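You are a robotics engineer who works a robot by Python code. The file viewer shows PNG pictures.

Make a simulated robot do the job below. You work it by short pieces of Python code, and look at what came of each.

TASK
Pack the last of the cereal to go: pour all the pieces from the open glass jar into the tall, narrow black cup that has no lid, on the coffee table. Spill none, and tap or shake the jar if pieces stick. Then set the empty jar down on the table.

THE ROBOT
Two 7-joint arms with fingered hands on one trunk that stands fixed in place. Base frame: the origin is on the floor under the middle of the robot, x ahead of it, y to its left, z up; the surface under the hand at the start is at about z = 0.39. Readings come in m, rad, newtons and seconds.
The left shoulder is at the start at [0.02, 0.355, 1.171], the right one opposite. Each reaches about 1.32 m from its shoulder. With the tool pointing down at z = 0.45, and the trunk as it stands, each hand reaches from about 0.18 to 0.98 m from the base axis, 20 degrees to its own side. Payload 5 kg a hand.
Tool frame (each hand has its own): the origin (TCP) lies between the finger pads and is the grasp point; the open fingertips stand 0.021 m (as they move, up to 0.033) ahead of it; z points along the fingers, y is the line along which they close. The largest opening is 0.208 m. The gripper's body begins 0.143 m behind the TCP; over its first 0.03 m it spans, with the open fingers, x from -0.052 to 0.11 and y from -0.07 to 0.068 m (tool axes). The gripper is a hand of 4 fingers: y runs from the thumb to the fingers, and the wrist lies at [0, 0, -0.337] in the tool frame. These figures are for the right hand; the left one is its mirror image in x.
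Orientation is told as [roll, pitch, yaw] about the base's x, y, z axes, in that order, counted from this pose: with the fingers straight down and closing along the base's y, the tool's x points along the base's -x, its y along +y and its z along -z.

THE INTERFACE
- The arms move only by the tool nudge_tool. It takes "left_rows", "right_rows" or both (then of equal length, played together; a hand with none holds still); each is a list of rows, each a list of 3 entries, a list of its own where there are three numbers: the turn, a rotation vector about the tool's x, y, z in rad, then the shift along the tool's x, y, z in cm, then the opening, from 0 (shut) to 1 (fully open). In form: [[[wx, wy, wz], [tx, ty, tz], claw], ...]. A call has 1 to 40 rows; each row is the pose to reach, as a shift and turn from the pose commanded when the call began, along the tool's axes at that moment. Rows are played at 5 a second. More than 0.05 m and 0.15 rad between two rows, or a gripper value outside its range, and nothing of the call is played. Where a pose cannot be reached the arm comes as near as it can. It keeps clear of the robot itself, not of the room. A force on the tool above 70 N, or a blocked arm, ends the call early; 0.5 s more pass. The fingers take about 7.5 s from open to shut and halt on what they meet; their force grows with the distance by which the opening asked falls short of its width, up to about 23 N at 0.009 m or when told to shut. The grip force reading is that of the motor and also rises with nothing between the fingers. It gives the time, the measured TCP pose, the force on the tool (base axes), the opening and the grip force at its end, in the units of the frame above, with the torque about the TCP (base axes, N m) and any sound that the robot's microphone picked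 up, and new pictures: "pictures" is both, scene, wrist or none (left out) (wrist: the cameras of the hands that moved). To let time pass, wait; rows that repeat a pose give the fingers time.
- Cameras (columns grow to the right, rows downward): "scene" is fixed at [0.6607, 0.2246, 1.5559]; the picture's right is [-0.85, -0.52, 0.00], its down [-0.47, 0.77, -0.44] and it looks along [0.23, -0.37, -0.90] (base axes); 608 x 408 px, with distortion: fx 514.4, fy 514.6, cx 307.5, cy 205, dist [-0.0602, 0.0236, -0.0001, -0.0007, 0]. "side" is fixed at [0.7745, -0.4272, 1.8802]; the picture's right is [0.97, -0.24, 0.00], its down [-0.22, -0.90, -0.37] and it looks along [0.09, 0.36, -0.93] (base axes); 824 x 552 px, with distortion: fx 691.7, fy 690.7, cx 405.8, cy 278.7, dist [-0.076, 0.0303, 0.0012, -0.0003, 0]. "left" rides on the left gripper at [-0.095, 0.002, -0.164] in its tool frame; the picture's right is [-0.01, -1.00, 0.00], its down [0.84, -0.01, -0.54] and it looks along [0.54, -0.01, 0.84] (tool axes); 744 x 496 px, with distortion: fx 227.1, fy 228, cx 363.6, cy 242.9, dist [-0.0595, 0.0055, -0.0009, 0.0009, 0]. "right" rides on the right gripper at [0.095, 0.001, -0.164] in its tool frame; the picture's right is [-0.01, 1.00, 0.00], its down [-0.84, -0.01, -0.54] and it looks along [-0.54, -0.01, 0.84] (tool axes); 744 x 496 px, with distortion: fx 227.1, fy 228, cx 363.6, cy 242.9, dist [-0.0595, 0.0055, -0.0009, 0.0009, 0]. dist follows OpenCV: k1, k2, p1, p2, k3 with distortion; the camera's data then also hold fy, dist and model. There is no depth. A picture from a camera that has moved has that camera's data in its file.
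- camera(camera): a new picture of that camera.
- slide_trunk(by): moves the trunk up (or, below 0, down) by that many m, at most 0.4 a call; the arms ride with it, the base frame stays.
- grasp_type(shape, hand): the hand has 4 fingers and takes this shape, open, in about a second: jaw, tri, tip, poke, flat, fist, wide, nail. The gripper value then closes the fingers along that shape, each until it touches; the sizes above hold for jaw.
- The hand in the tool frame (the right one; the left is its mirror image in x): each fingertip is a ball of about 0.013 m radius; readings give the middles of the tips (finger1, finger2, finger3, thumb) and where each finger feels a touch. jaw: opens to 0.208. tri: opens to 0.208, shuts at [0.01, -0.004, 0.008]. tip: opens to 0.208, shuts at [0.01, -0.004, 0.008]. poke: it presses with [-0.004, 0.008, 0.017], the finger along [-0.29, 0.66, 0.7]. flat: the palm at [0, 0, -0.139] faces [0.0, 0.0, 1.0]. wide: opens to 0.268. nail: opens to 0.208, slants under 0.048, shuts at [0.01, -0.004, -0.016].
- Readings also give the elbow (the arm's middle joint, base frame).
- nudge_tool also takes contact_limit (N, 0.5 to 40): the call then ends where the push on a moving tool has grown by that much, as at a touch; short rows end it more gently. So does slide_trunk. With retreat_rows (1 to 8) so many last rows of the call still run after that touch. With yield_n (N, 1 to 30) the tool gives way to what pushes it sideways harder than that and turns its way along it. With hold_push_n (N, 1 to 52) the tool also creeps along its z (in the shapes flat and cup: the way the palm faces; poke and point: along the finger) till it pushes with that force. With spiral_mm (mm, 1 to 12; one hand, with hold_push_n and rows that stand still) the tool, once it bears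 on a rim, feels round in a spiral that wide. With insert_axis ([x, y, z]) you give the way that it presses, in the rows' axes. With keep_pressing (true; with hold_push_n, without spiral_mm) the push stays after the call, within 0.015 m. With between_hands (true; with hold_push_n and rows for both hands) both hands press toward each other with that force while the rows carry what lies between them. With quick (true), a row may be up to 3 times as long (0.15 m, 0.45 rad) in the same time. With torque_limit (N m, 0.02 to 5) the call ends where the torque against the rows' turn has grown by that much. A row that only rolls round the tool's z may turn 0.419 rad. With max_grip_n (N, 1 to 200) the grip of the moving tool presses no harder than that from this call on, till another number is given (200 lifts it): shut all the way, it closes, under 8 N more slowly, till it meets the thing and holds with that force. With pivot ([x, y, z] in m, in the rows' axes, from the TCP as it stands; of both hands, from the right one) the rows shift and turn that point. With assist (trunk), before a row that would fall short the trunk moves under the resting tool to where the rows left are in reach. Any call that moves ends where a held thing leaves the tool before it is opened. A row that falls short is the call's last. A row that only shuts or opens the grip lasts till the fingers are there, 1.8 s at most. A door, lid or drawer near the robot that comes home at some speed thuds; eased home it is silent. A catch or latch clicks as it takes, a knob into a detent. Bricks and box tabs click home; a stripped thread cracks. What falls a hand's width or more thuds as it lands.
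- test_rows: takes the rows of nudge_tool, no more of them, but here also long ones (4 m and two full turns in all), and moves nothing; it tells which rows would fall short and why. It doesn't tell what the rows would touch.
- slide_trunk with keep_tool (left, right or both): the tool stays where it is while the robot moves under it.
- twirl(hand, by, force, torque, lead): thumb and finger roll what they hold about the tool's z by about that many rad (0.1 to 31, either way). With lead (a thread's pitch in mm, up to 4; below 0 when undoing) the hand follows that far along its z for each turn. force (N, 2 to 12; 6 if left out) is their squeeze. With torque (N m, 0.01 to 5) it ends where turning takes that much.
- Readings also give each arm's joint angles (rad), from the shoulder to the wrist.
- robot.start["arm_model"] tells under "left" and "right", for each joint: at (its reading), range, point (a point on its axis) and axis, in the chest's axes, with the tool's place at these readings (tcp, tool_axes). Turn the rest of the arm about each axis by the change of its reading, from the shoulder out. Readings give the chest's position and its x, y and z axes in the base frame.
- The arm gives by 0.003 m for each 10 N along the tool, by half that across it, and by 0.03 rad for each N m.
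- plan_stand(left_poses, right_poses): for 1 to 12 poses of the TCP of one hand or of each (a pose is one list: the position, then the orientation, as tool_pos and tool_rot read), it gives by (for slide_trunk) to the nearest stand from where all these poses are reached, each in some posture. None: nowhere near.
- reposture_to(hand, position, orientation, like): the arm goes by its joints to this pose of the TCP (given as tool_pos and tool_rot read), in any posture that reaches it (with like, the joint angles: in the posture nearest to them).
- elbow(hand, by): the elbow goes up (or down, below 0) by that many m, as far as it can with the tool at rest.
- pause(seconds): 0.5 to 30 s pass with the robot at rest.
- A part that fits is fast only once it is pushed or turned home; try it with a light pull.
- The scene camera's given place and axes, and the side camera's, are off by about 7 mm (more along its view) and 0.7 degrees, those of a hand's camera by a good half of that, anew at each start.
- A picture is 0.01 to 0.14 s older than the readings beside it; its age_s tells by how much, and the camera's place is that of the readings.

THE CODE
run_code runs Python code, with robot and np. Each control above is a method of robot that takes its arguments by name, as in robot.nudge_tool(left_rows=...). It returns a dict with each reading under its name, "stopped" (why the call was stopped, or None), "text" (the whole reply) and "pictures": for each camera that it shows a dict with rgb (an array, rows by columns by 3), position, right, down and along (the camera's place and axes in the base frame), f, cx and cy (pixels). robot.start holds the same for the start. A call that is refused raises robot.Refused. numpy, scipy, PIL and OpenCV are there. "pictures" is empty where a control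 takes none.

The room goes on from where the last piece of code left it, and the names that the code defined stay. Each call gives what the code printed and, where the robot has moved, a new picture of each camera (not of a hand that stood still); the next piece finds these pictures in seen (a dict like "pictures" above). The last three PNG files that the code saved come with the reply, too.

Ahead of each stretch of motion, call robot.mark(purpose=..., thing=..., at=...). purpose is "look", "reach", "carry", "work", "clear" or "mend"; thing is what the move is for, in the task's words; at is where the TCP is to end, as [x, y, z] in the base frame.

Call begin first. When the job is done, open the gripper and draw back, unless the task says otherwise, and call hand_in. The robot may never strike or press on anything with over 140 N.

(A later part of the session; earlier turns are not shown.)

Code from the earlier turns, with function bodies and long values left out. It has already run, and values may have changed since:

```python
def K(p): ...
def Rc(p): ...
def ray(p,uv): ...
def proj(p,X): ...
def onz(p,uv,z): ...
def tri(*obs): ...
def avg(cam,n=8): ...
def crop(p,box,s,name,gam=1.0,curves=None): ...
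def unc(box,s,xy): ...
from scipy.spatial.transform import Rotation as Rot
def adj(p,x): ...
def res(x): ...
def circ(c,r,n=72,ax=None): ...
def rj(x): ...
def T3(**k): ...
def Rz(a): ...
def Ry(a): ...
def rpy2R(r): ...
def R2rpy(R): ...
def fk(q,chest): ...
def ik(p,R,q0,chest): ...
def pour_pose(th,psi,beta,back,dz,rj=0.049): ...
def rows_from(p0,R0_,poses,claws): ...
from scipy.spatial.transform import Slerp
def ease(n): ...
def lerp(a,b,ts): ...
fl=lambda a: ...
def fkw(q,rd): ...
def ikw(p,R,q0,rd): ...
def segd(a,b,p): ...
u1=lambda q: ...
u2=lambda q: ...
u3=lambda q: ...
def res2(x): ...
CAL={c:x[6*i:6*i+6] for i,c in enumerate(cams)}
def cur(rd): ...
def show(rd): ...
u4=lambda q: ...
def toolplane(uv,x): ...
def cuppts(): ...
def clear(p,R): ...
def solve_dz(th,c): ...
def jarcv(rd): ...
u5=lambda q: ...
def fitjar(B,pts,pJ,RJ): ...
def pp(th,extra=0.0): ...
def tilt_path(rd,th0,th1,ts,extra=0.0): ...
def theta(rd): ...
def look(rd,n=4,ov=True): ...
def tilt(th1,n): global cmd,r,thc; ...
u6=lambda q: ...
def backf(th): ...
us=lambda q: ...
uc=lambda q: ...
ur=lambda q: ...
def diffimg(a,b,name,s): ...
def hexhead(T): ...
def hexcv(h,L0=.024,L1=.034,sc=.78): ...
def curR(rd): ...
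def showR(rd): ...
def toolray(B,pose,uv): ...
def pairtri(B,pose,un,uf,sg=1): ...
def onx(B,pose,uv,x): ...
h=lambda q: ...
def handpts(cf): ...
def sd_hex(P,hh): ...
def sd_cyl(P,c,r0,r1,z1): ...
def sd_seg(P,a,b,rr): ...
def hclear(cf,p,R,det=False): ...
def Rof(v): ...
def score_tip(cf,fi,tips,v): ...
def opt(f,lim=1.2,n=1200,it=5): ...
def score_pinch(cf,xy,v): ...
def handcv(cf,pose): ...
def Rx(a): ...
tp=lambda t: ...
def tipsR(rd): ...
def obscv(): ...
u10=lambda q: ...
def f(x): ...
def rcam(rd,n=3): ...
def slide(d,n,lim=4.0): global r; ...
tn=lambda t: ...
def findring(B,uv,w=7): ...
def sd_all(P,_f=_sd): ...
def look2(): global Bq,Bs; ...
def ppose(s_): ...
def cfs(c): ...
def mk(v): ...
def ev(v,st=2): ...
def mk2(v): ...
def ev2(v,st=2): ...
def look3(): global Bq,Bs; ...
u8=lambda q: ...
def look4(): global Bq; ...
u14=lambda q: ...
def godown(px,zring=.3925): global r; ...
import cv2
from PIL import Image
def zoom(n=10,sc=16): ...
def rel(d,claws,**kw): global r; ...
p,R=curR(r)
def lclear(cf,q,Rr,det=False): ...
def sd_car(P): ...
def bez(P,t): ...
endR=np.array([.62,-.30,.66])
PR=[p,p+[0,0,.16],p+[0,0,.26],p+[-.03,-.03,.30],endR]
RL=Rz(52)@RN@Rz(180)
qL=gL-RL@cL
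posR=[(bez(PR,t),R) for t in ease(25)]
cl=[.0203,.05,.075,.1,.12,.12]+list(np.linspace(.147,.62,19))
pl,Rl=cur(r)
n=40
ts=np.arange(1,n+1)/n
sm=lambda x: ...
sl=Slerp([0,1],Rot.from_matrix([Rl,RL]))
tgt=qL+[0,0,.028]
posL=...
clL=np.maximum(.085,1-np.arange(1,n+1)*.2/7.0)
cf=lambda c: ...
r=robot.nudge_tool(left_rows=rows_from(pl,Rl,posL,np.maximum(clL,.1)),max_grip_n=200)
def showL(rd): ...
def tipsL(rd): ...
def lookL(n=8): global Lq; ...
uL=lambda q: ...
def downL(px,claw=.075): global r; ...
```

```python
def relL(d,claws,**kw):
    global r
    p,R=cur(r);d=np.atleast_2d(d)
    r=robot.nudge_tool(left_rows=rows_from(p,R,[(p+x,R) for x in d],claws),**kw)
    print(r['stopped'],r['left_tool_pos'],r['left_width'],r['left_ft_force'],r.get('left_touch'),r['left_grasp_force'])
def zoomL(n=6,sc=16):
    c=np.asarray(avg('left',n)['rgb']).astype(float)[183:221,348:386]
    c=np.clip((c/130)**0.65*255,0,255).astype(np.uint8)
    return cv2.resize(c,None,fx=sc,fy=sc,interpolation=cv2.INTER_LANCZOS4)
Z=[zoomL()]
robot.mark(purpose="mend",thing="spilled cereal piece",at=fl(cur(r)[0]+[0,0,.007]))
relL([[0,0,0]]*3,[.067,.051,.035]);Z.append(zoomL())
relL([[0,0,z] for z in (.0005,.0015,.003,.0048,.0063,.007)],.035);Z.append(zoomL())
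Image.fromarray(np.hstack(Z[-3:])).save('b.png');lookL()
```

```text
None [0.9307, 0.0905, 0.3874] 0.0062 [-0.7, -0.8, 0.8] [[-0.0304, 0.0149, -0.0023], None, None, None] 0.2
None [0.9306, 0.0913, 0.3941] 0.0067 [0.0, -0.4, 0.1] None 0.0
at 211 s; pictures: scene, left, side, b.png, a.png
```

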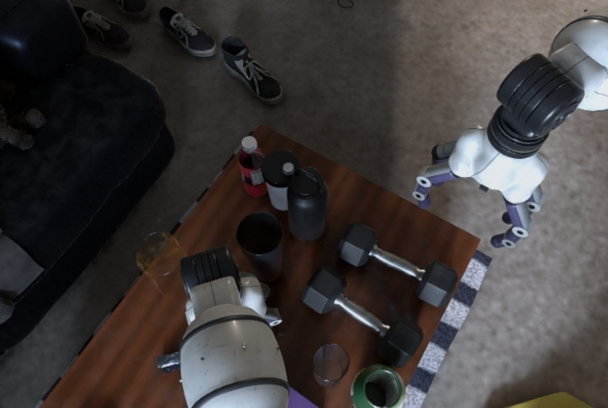

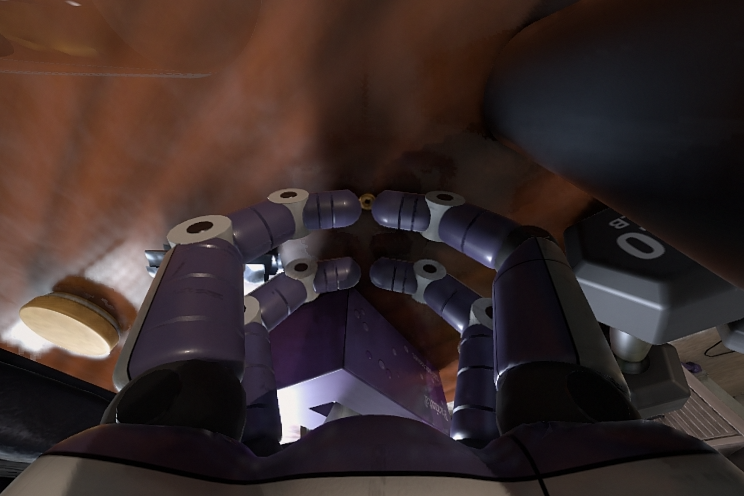

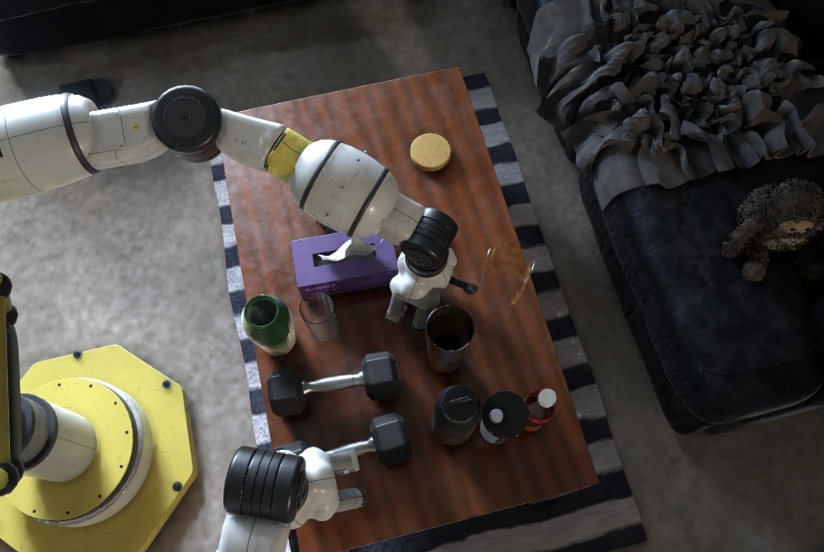

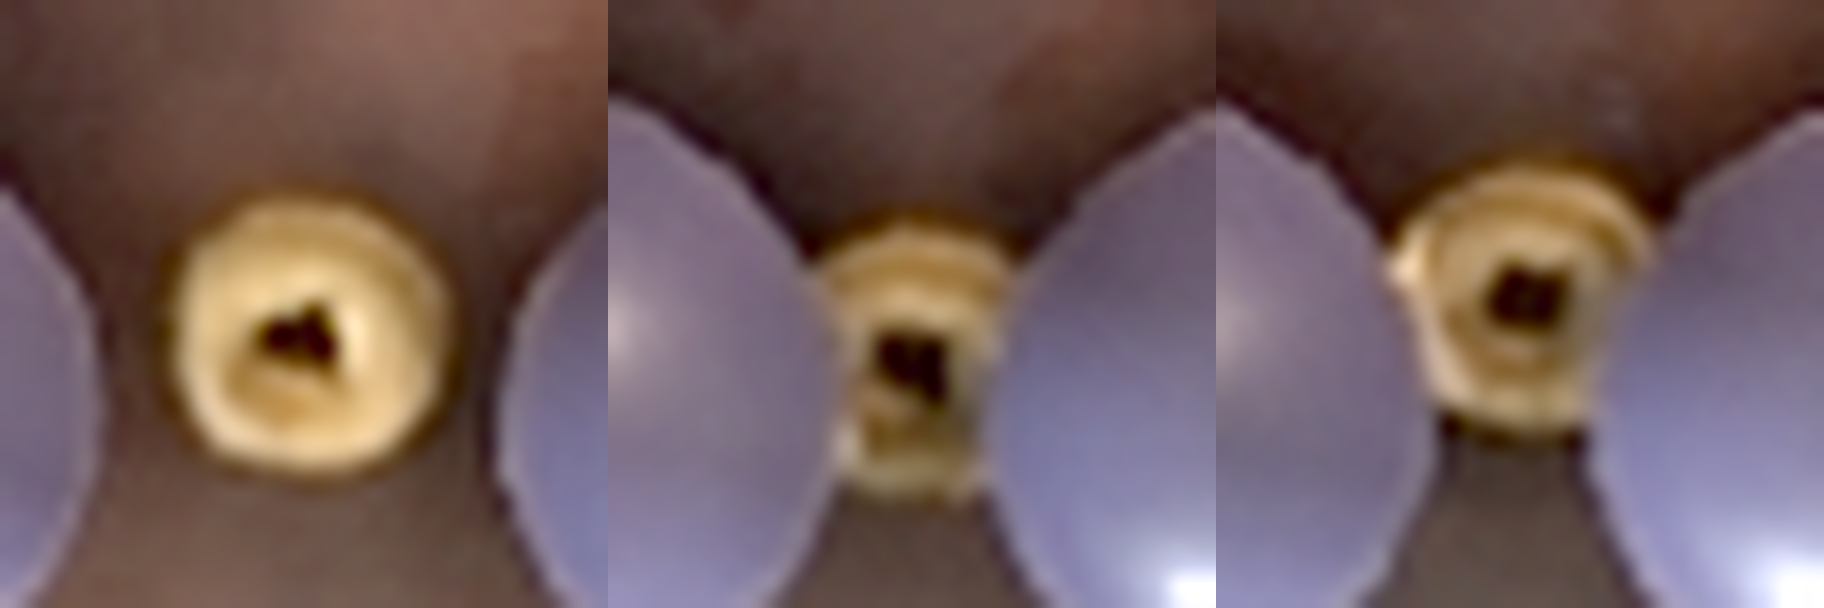

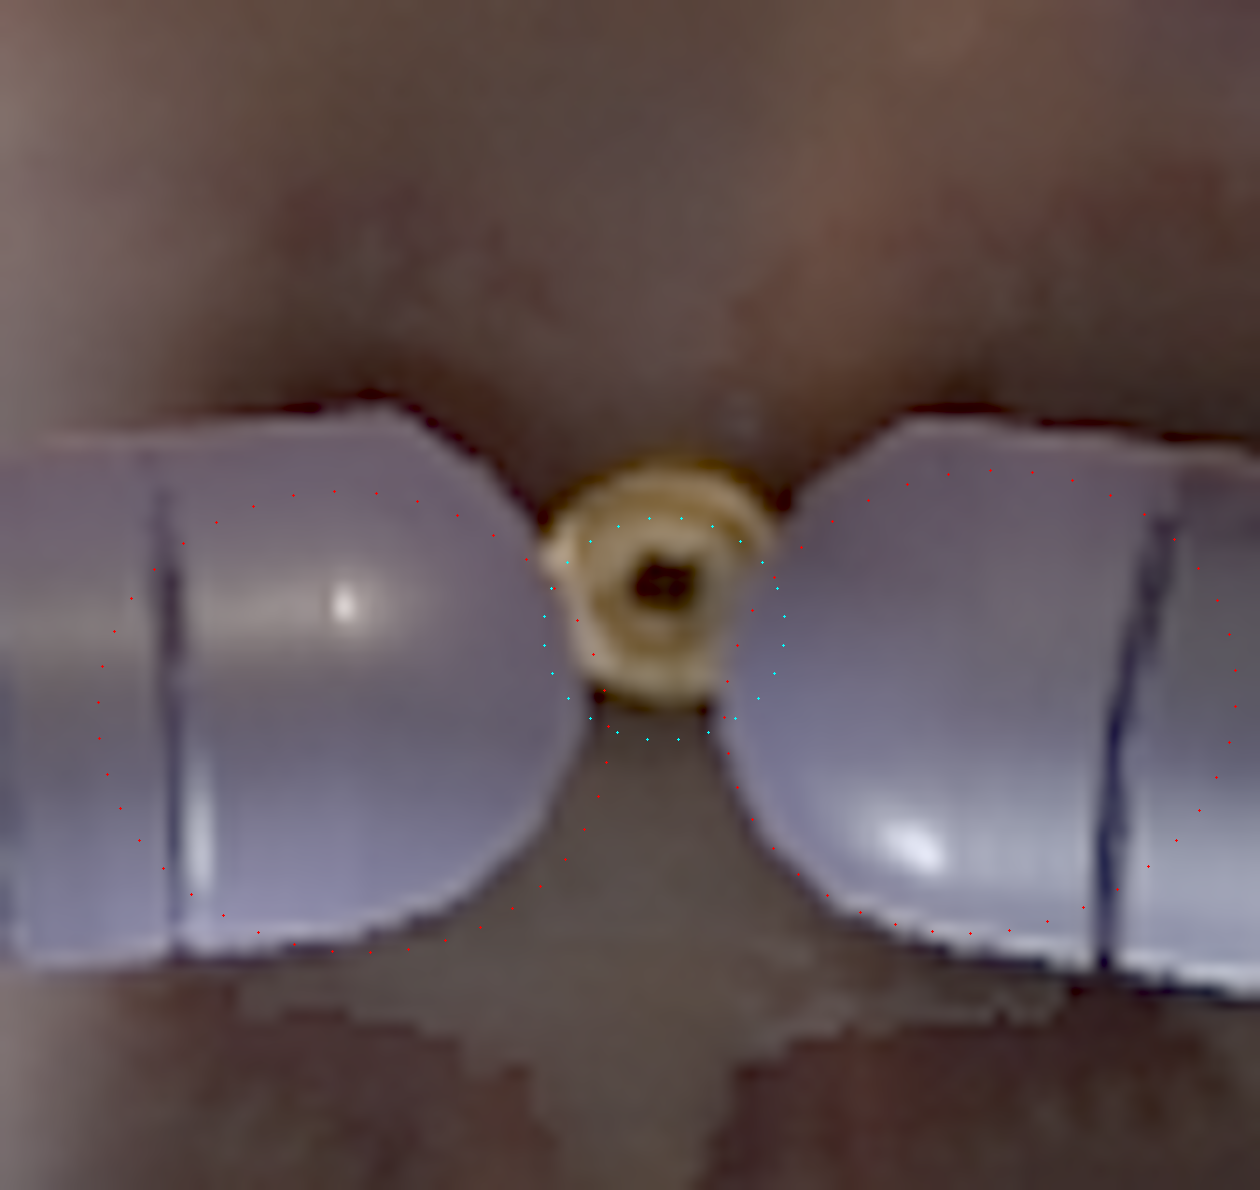

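```python
pl,Rl=cur(r)
hx=Rl[:,0]*[1,1,0];hy=Rl[:,1]*[1,1,0]
d=hx*.0021-hy*.0002
robot.mark(purpose="mend",thing="spilled cereal piece",at=fl(pl+d-[0,0,.0056]))
relL([d*.5-[0,0,.0003],d-[0,0,.002],d-[0,0,.0042],d-[0,0,.0056]],[.052,.06,.06,.06]);Z=[zoomL()]
lookL()
```

```text
None [0.9287, 0.0915, 0.3889] 0.0116 [0.0, 1.1, -0.4] None 0.1
at 212 s; pictures: scene, left, side, a.png
```

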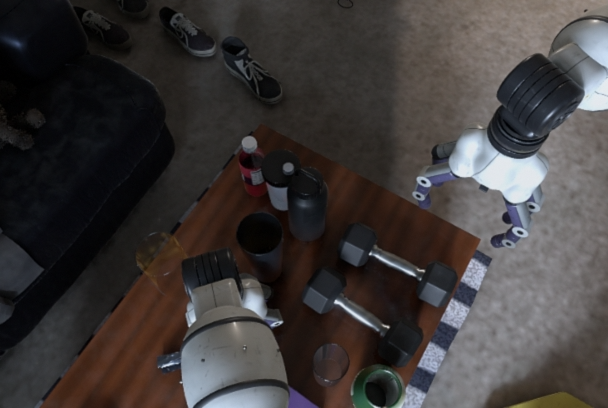

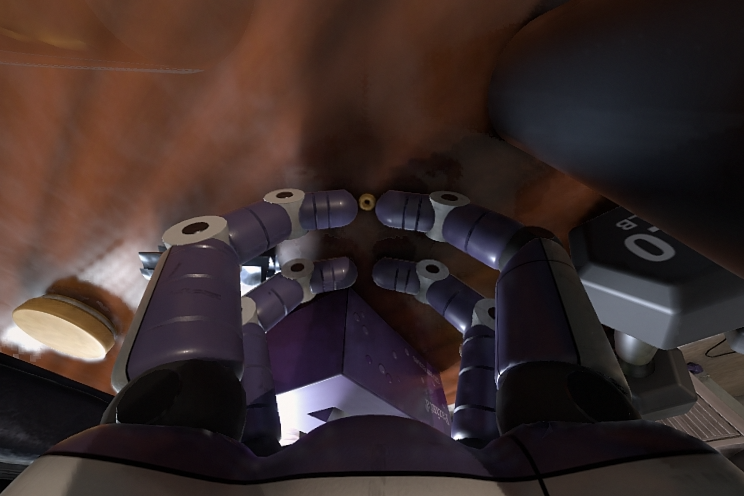

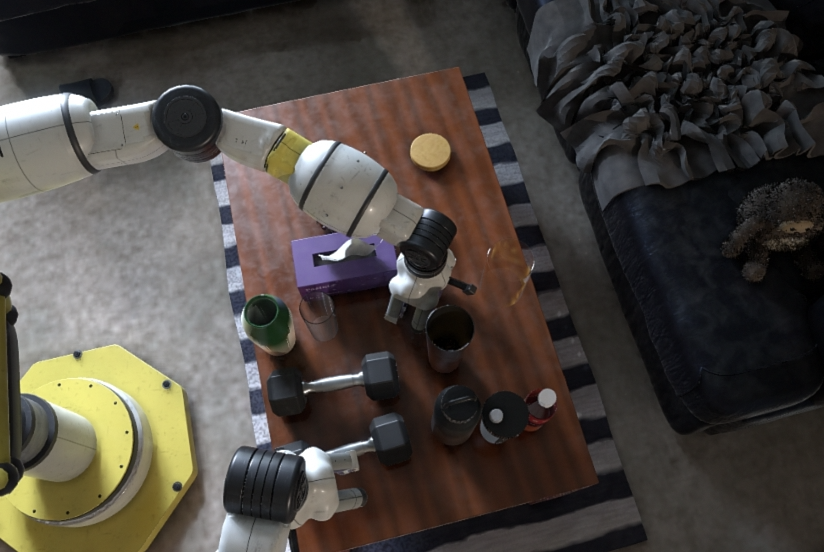

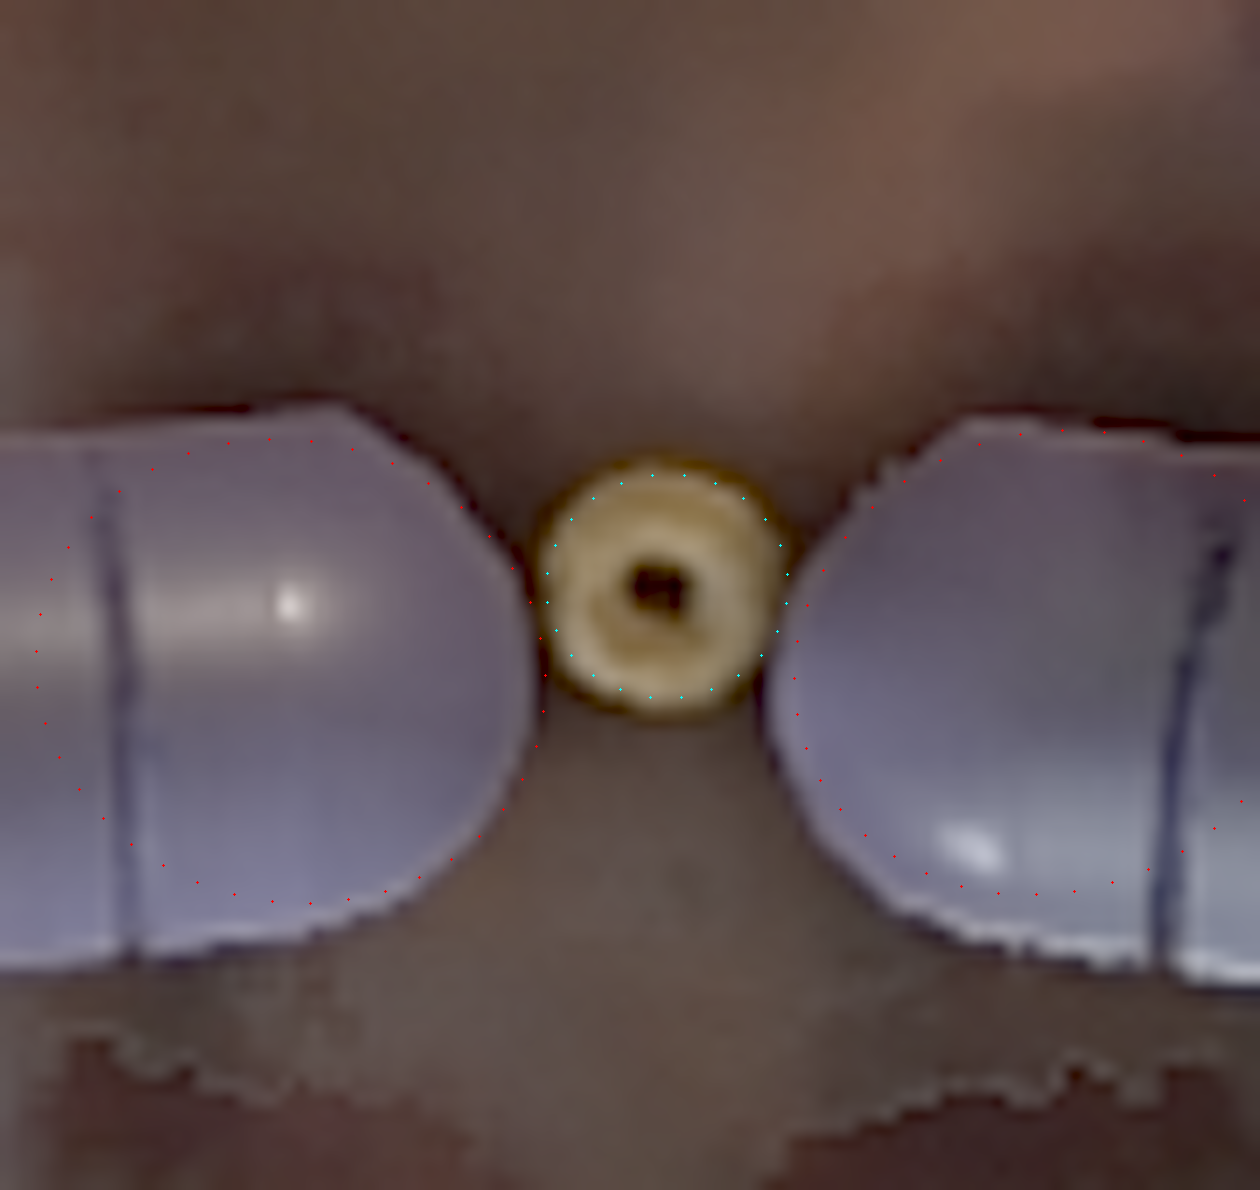

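```python
relL([[0,0,0]]*2,[.044,.0285]);Z.append(zoomL())
Image.fromarray(np.hstack(Z[-3:])).save('b.png');lookL()
```

```text
None [0.9286, 0.0914, 0.389] 0.0046 [0.3, -0.3, 1.0] None 0.2
at 215 s; pictures: scene, left, side, b.png, a.png
```

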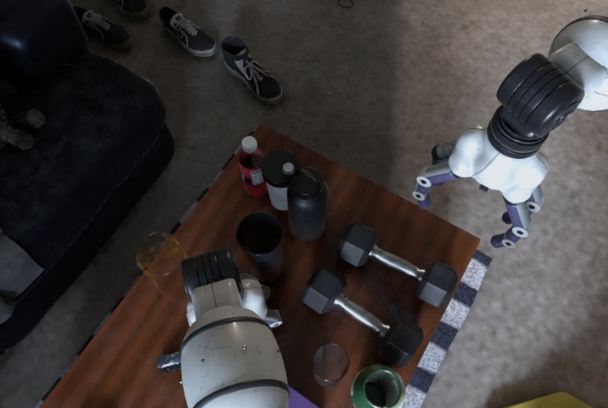

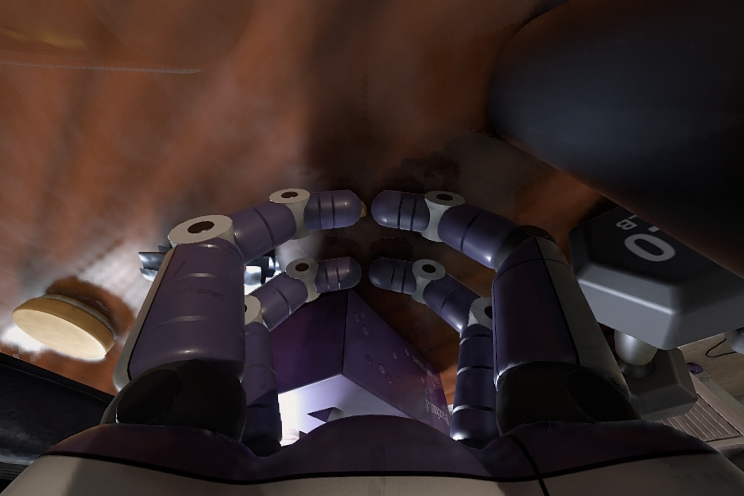

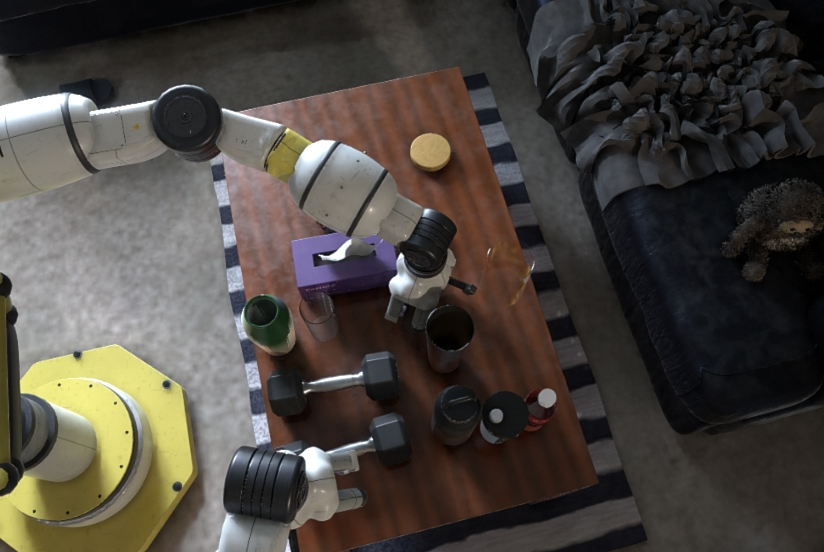

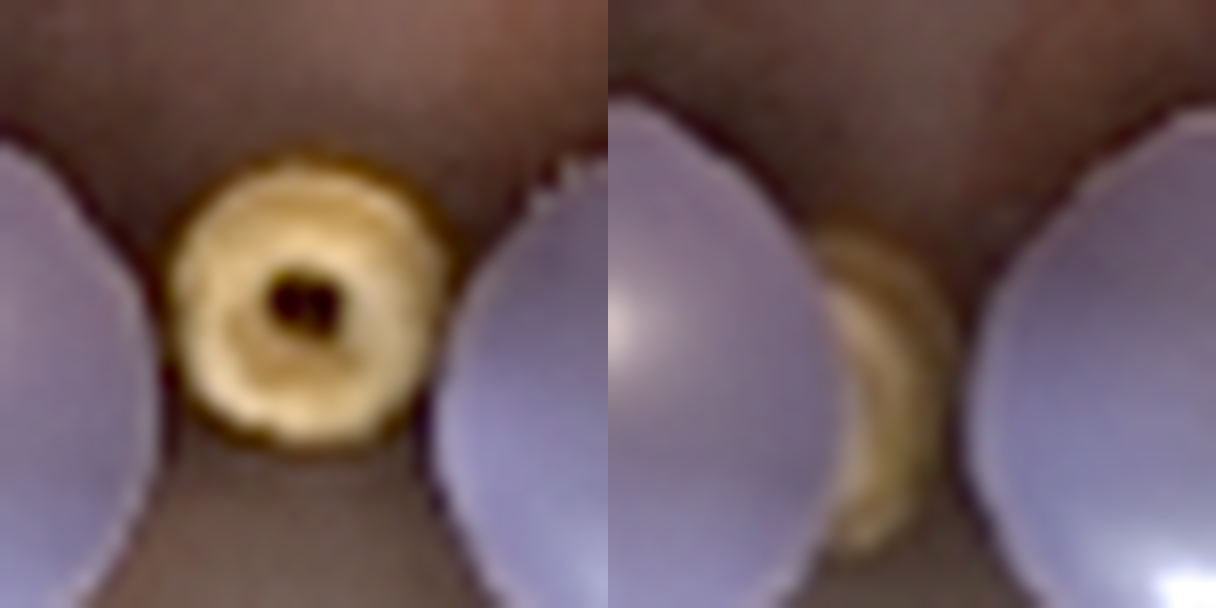

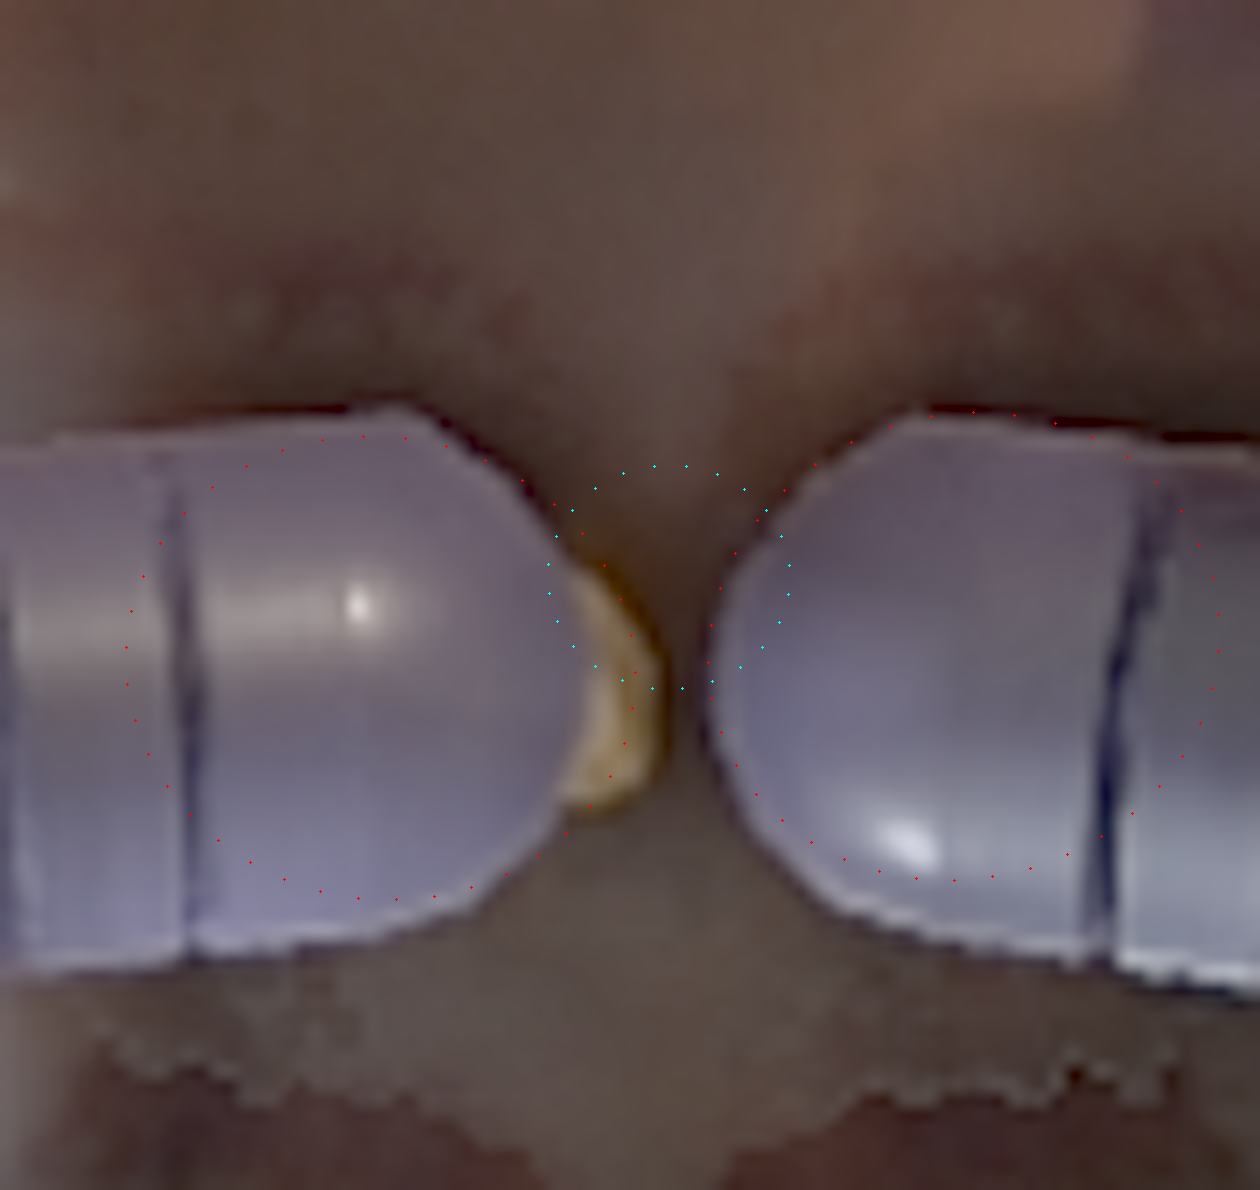

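```python
Z.append(zoomL(1))
relL([[0,0,z] for z in (.0007,.0022,.004,.0058,.007)],.0285);Z.append(zoomL(1));Z.append(zoomL(1))
Image.fromarray(np.hstack(Z[-3:])).save('b.png');lookL(2)
```

```text
None [0.9298, 0.0931, 0.3958] 0.0057 [0.3, -0.1, -0.6] None 0.0
at 220 s; pictures: scene, left, side, b.png, a.png
```

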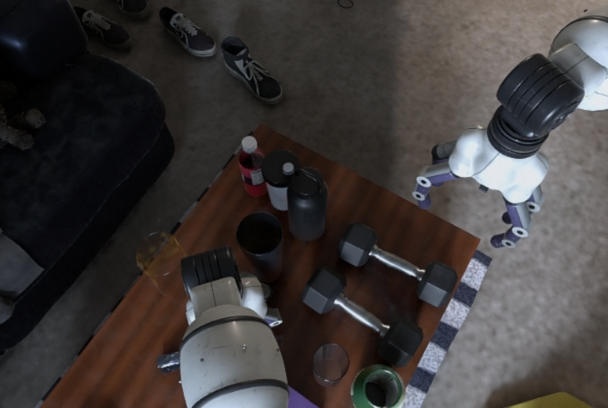

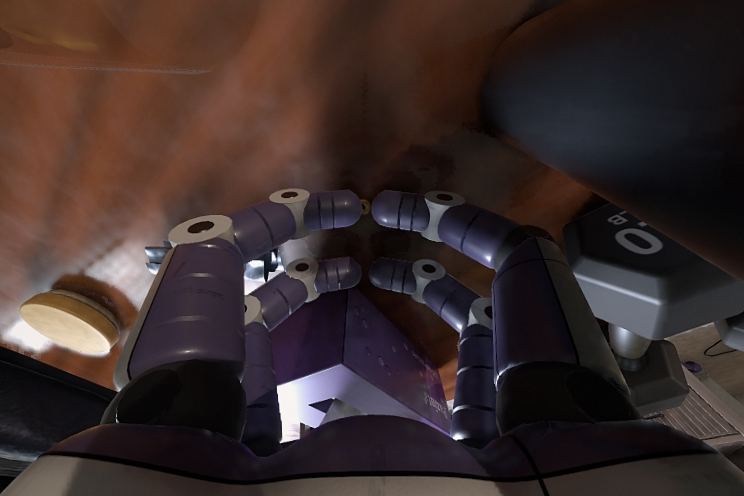

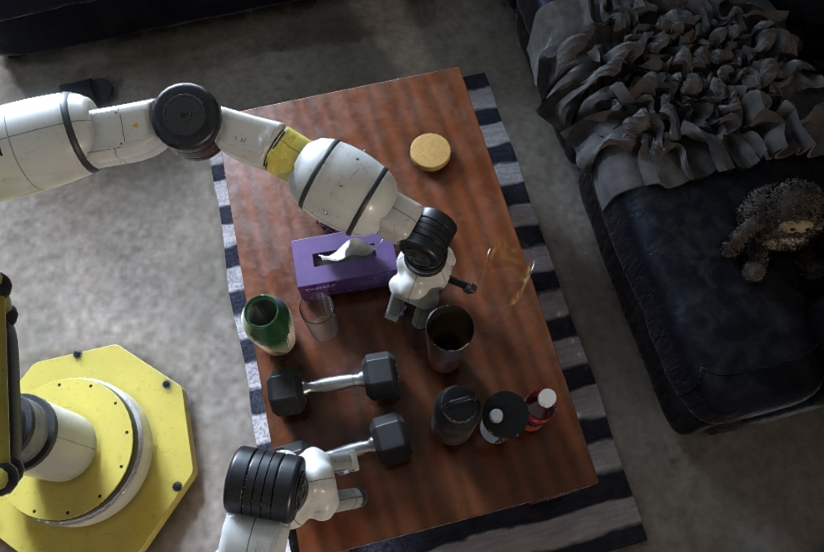

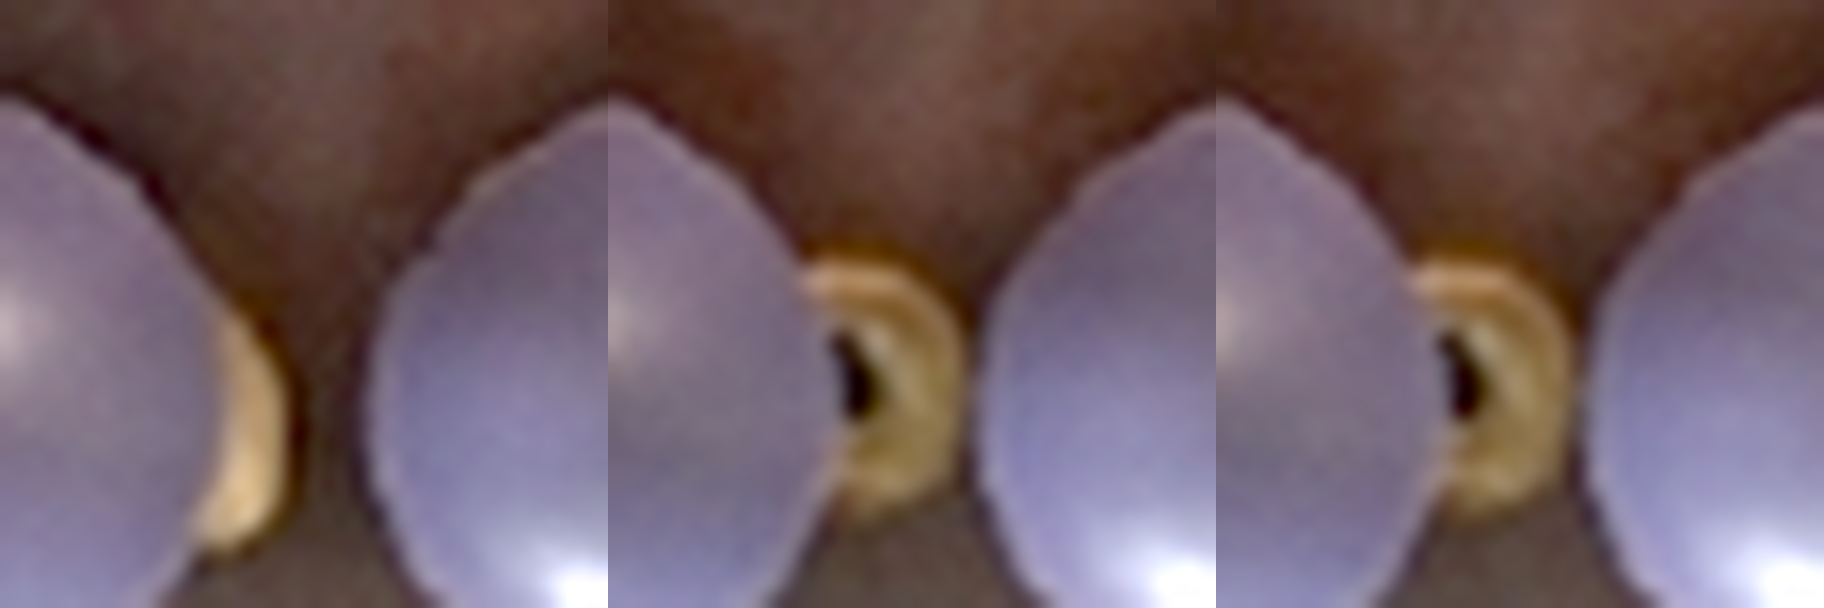

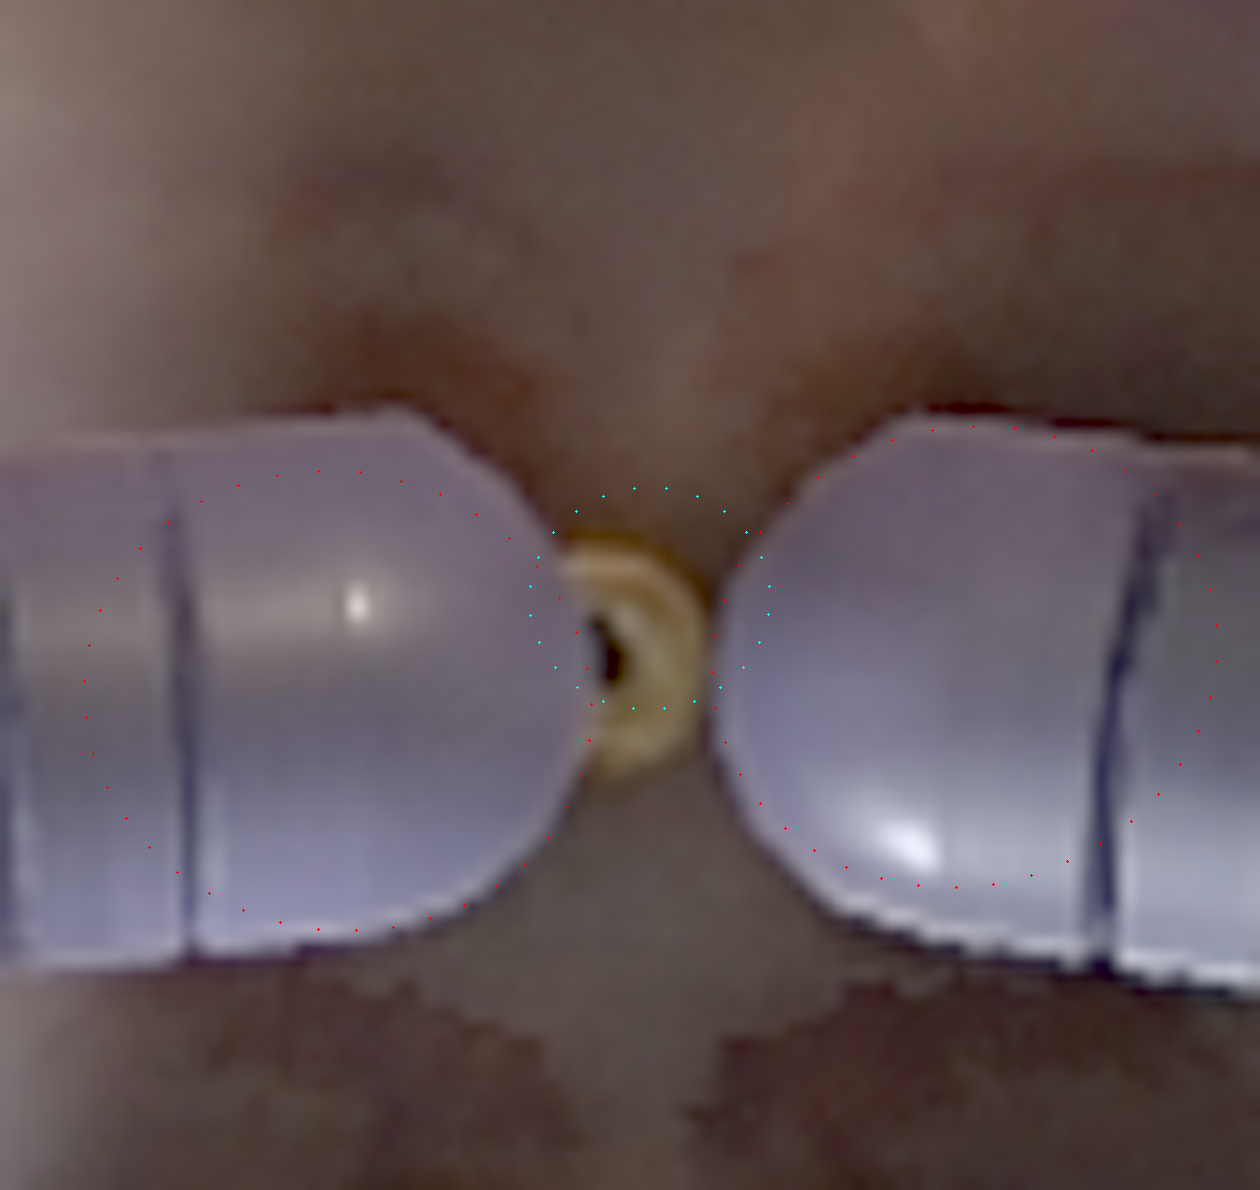

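```python
pl,Rl=cur(r)
d=hx*.0066+hy*.0038
robot.mark(purpose="mend",thing="spilled cereal piece",at=fl(pl+d-[0,0,.008]))
relL([d*.35,d*.8-[0,0,.0006],d-[0,0,.0025],d-[0,0,.005],d-[0,0,.007],d-[0,0,.008]],[.05,.075,.075,.075,.075,.075]);Z=[zoomL()]
lookL()
```

```text
None [0.9256, 0.0973, 0.3884] 0.0135 [-0.3, 0.8, -0.1] None 0.0
at 221 s; pictures: scene, left, side, a.png
```

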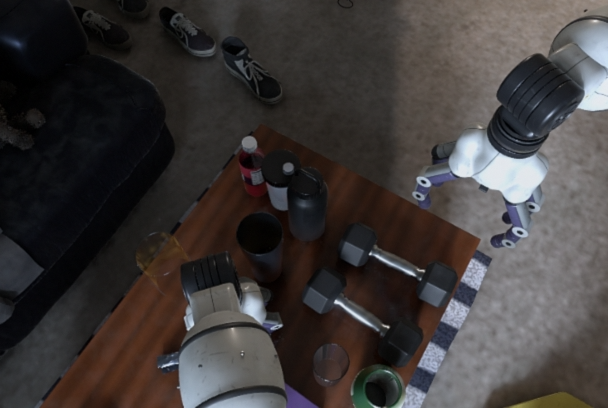

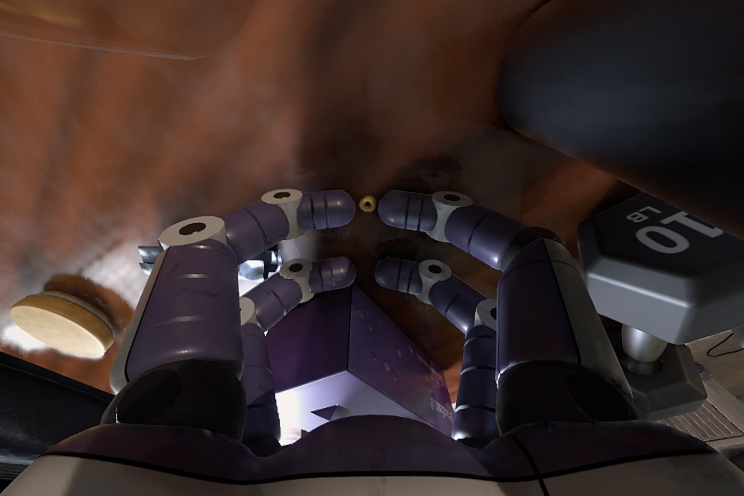

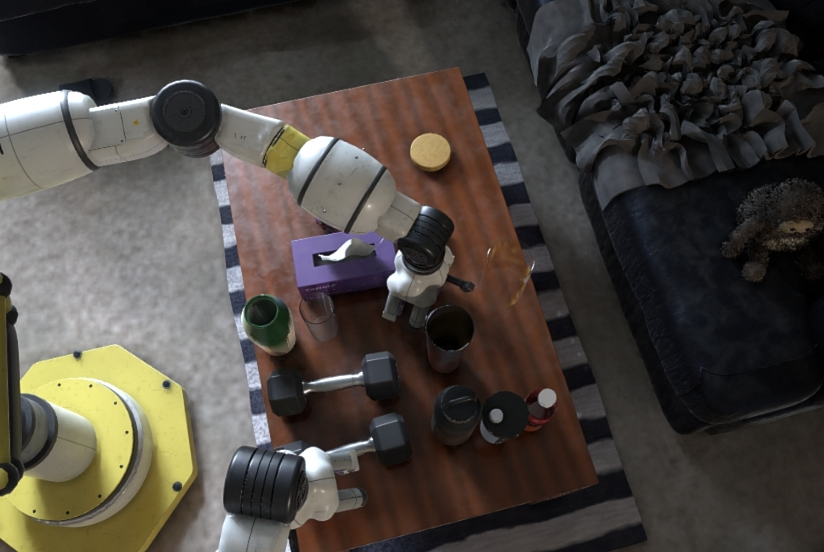

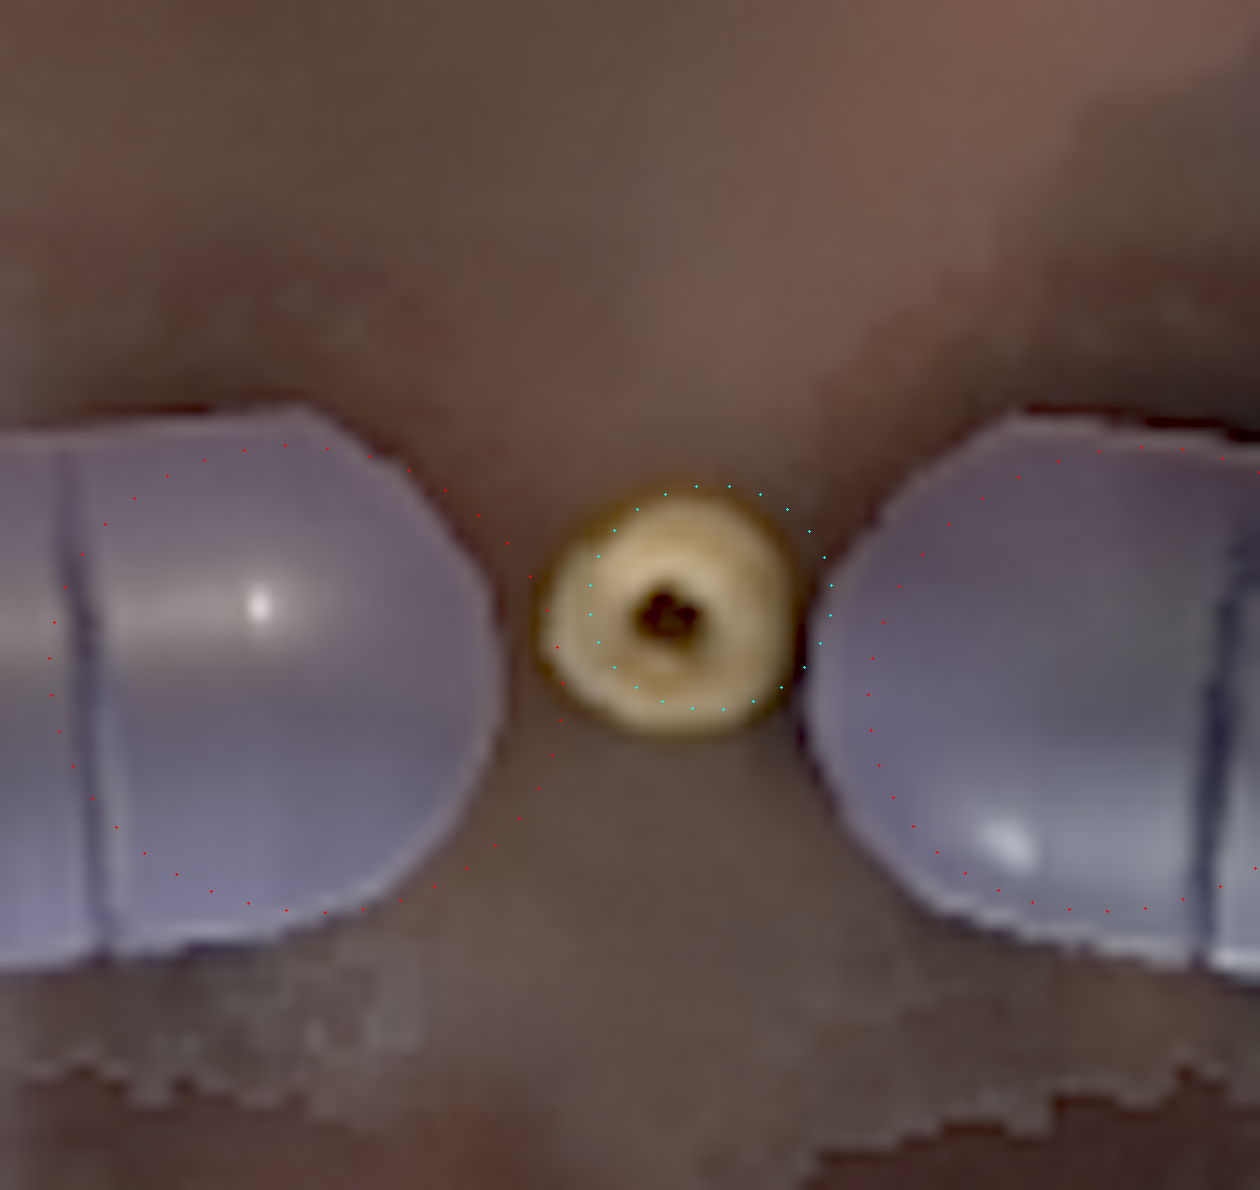

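```python
d=hx*.0018-hy*.0005-[0,0,.0003]
relL([d*.7,d,d,d],[.075,.061,.046,.031]);Z.append(zoomL(1))
relL([[0,0,z] for z in (.0005,.0015,.003,.0048,.0063,.007)],.031);Z.append(zoomL(1))
Image.fromarray(np.hstack(Z[-3:])).save('b.png');lookL(2)
```

```text
None [0.9254, 0.0993, 0.3886] 0.0063 [-0.3, -0.3, 1.2] None 0.1
None [0.9245, 0.0987, 0.3941] 0.006 [-0.1, -0.3, -0.3] None 0.0
at 225 s; pictures: scene, left, side, b.png, a.png
```

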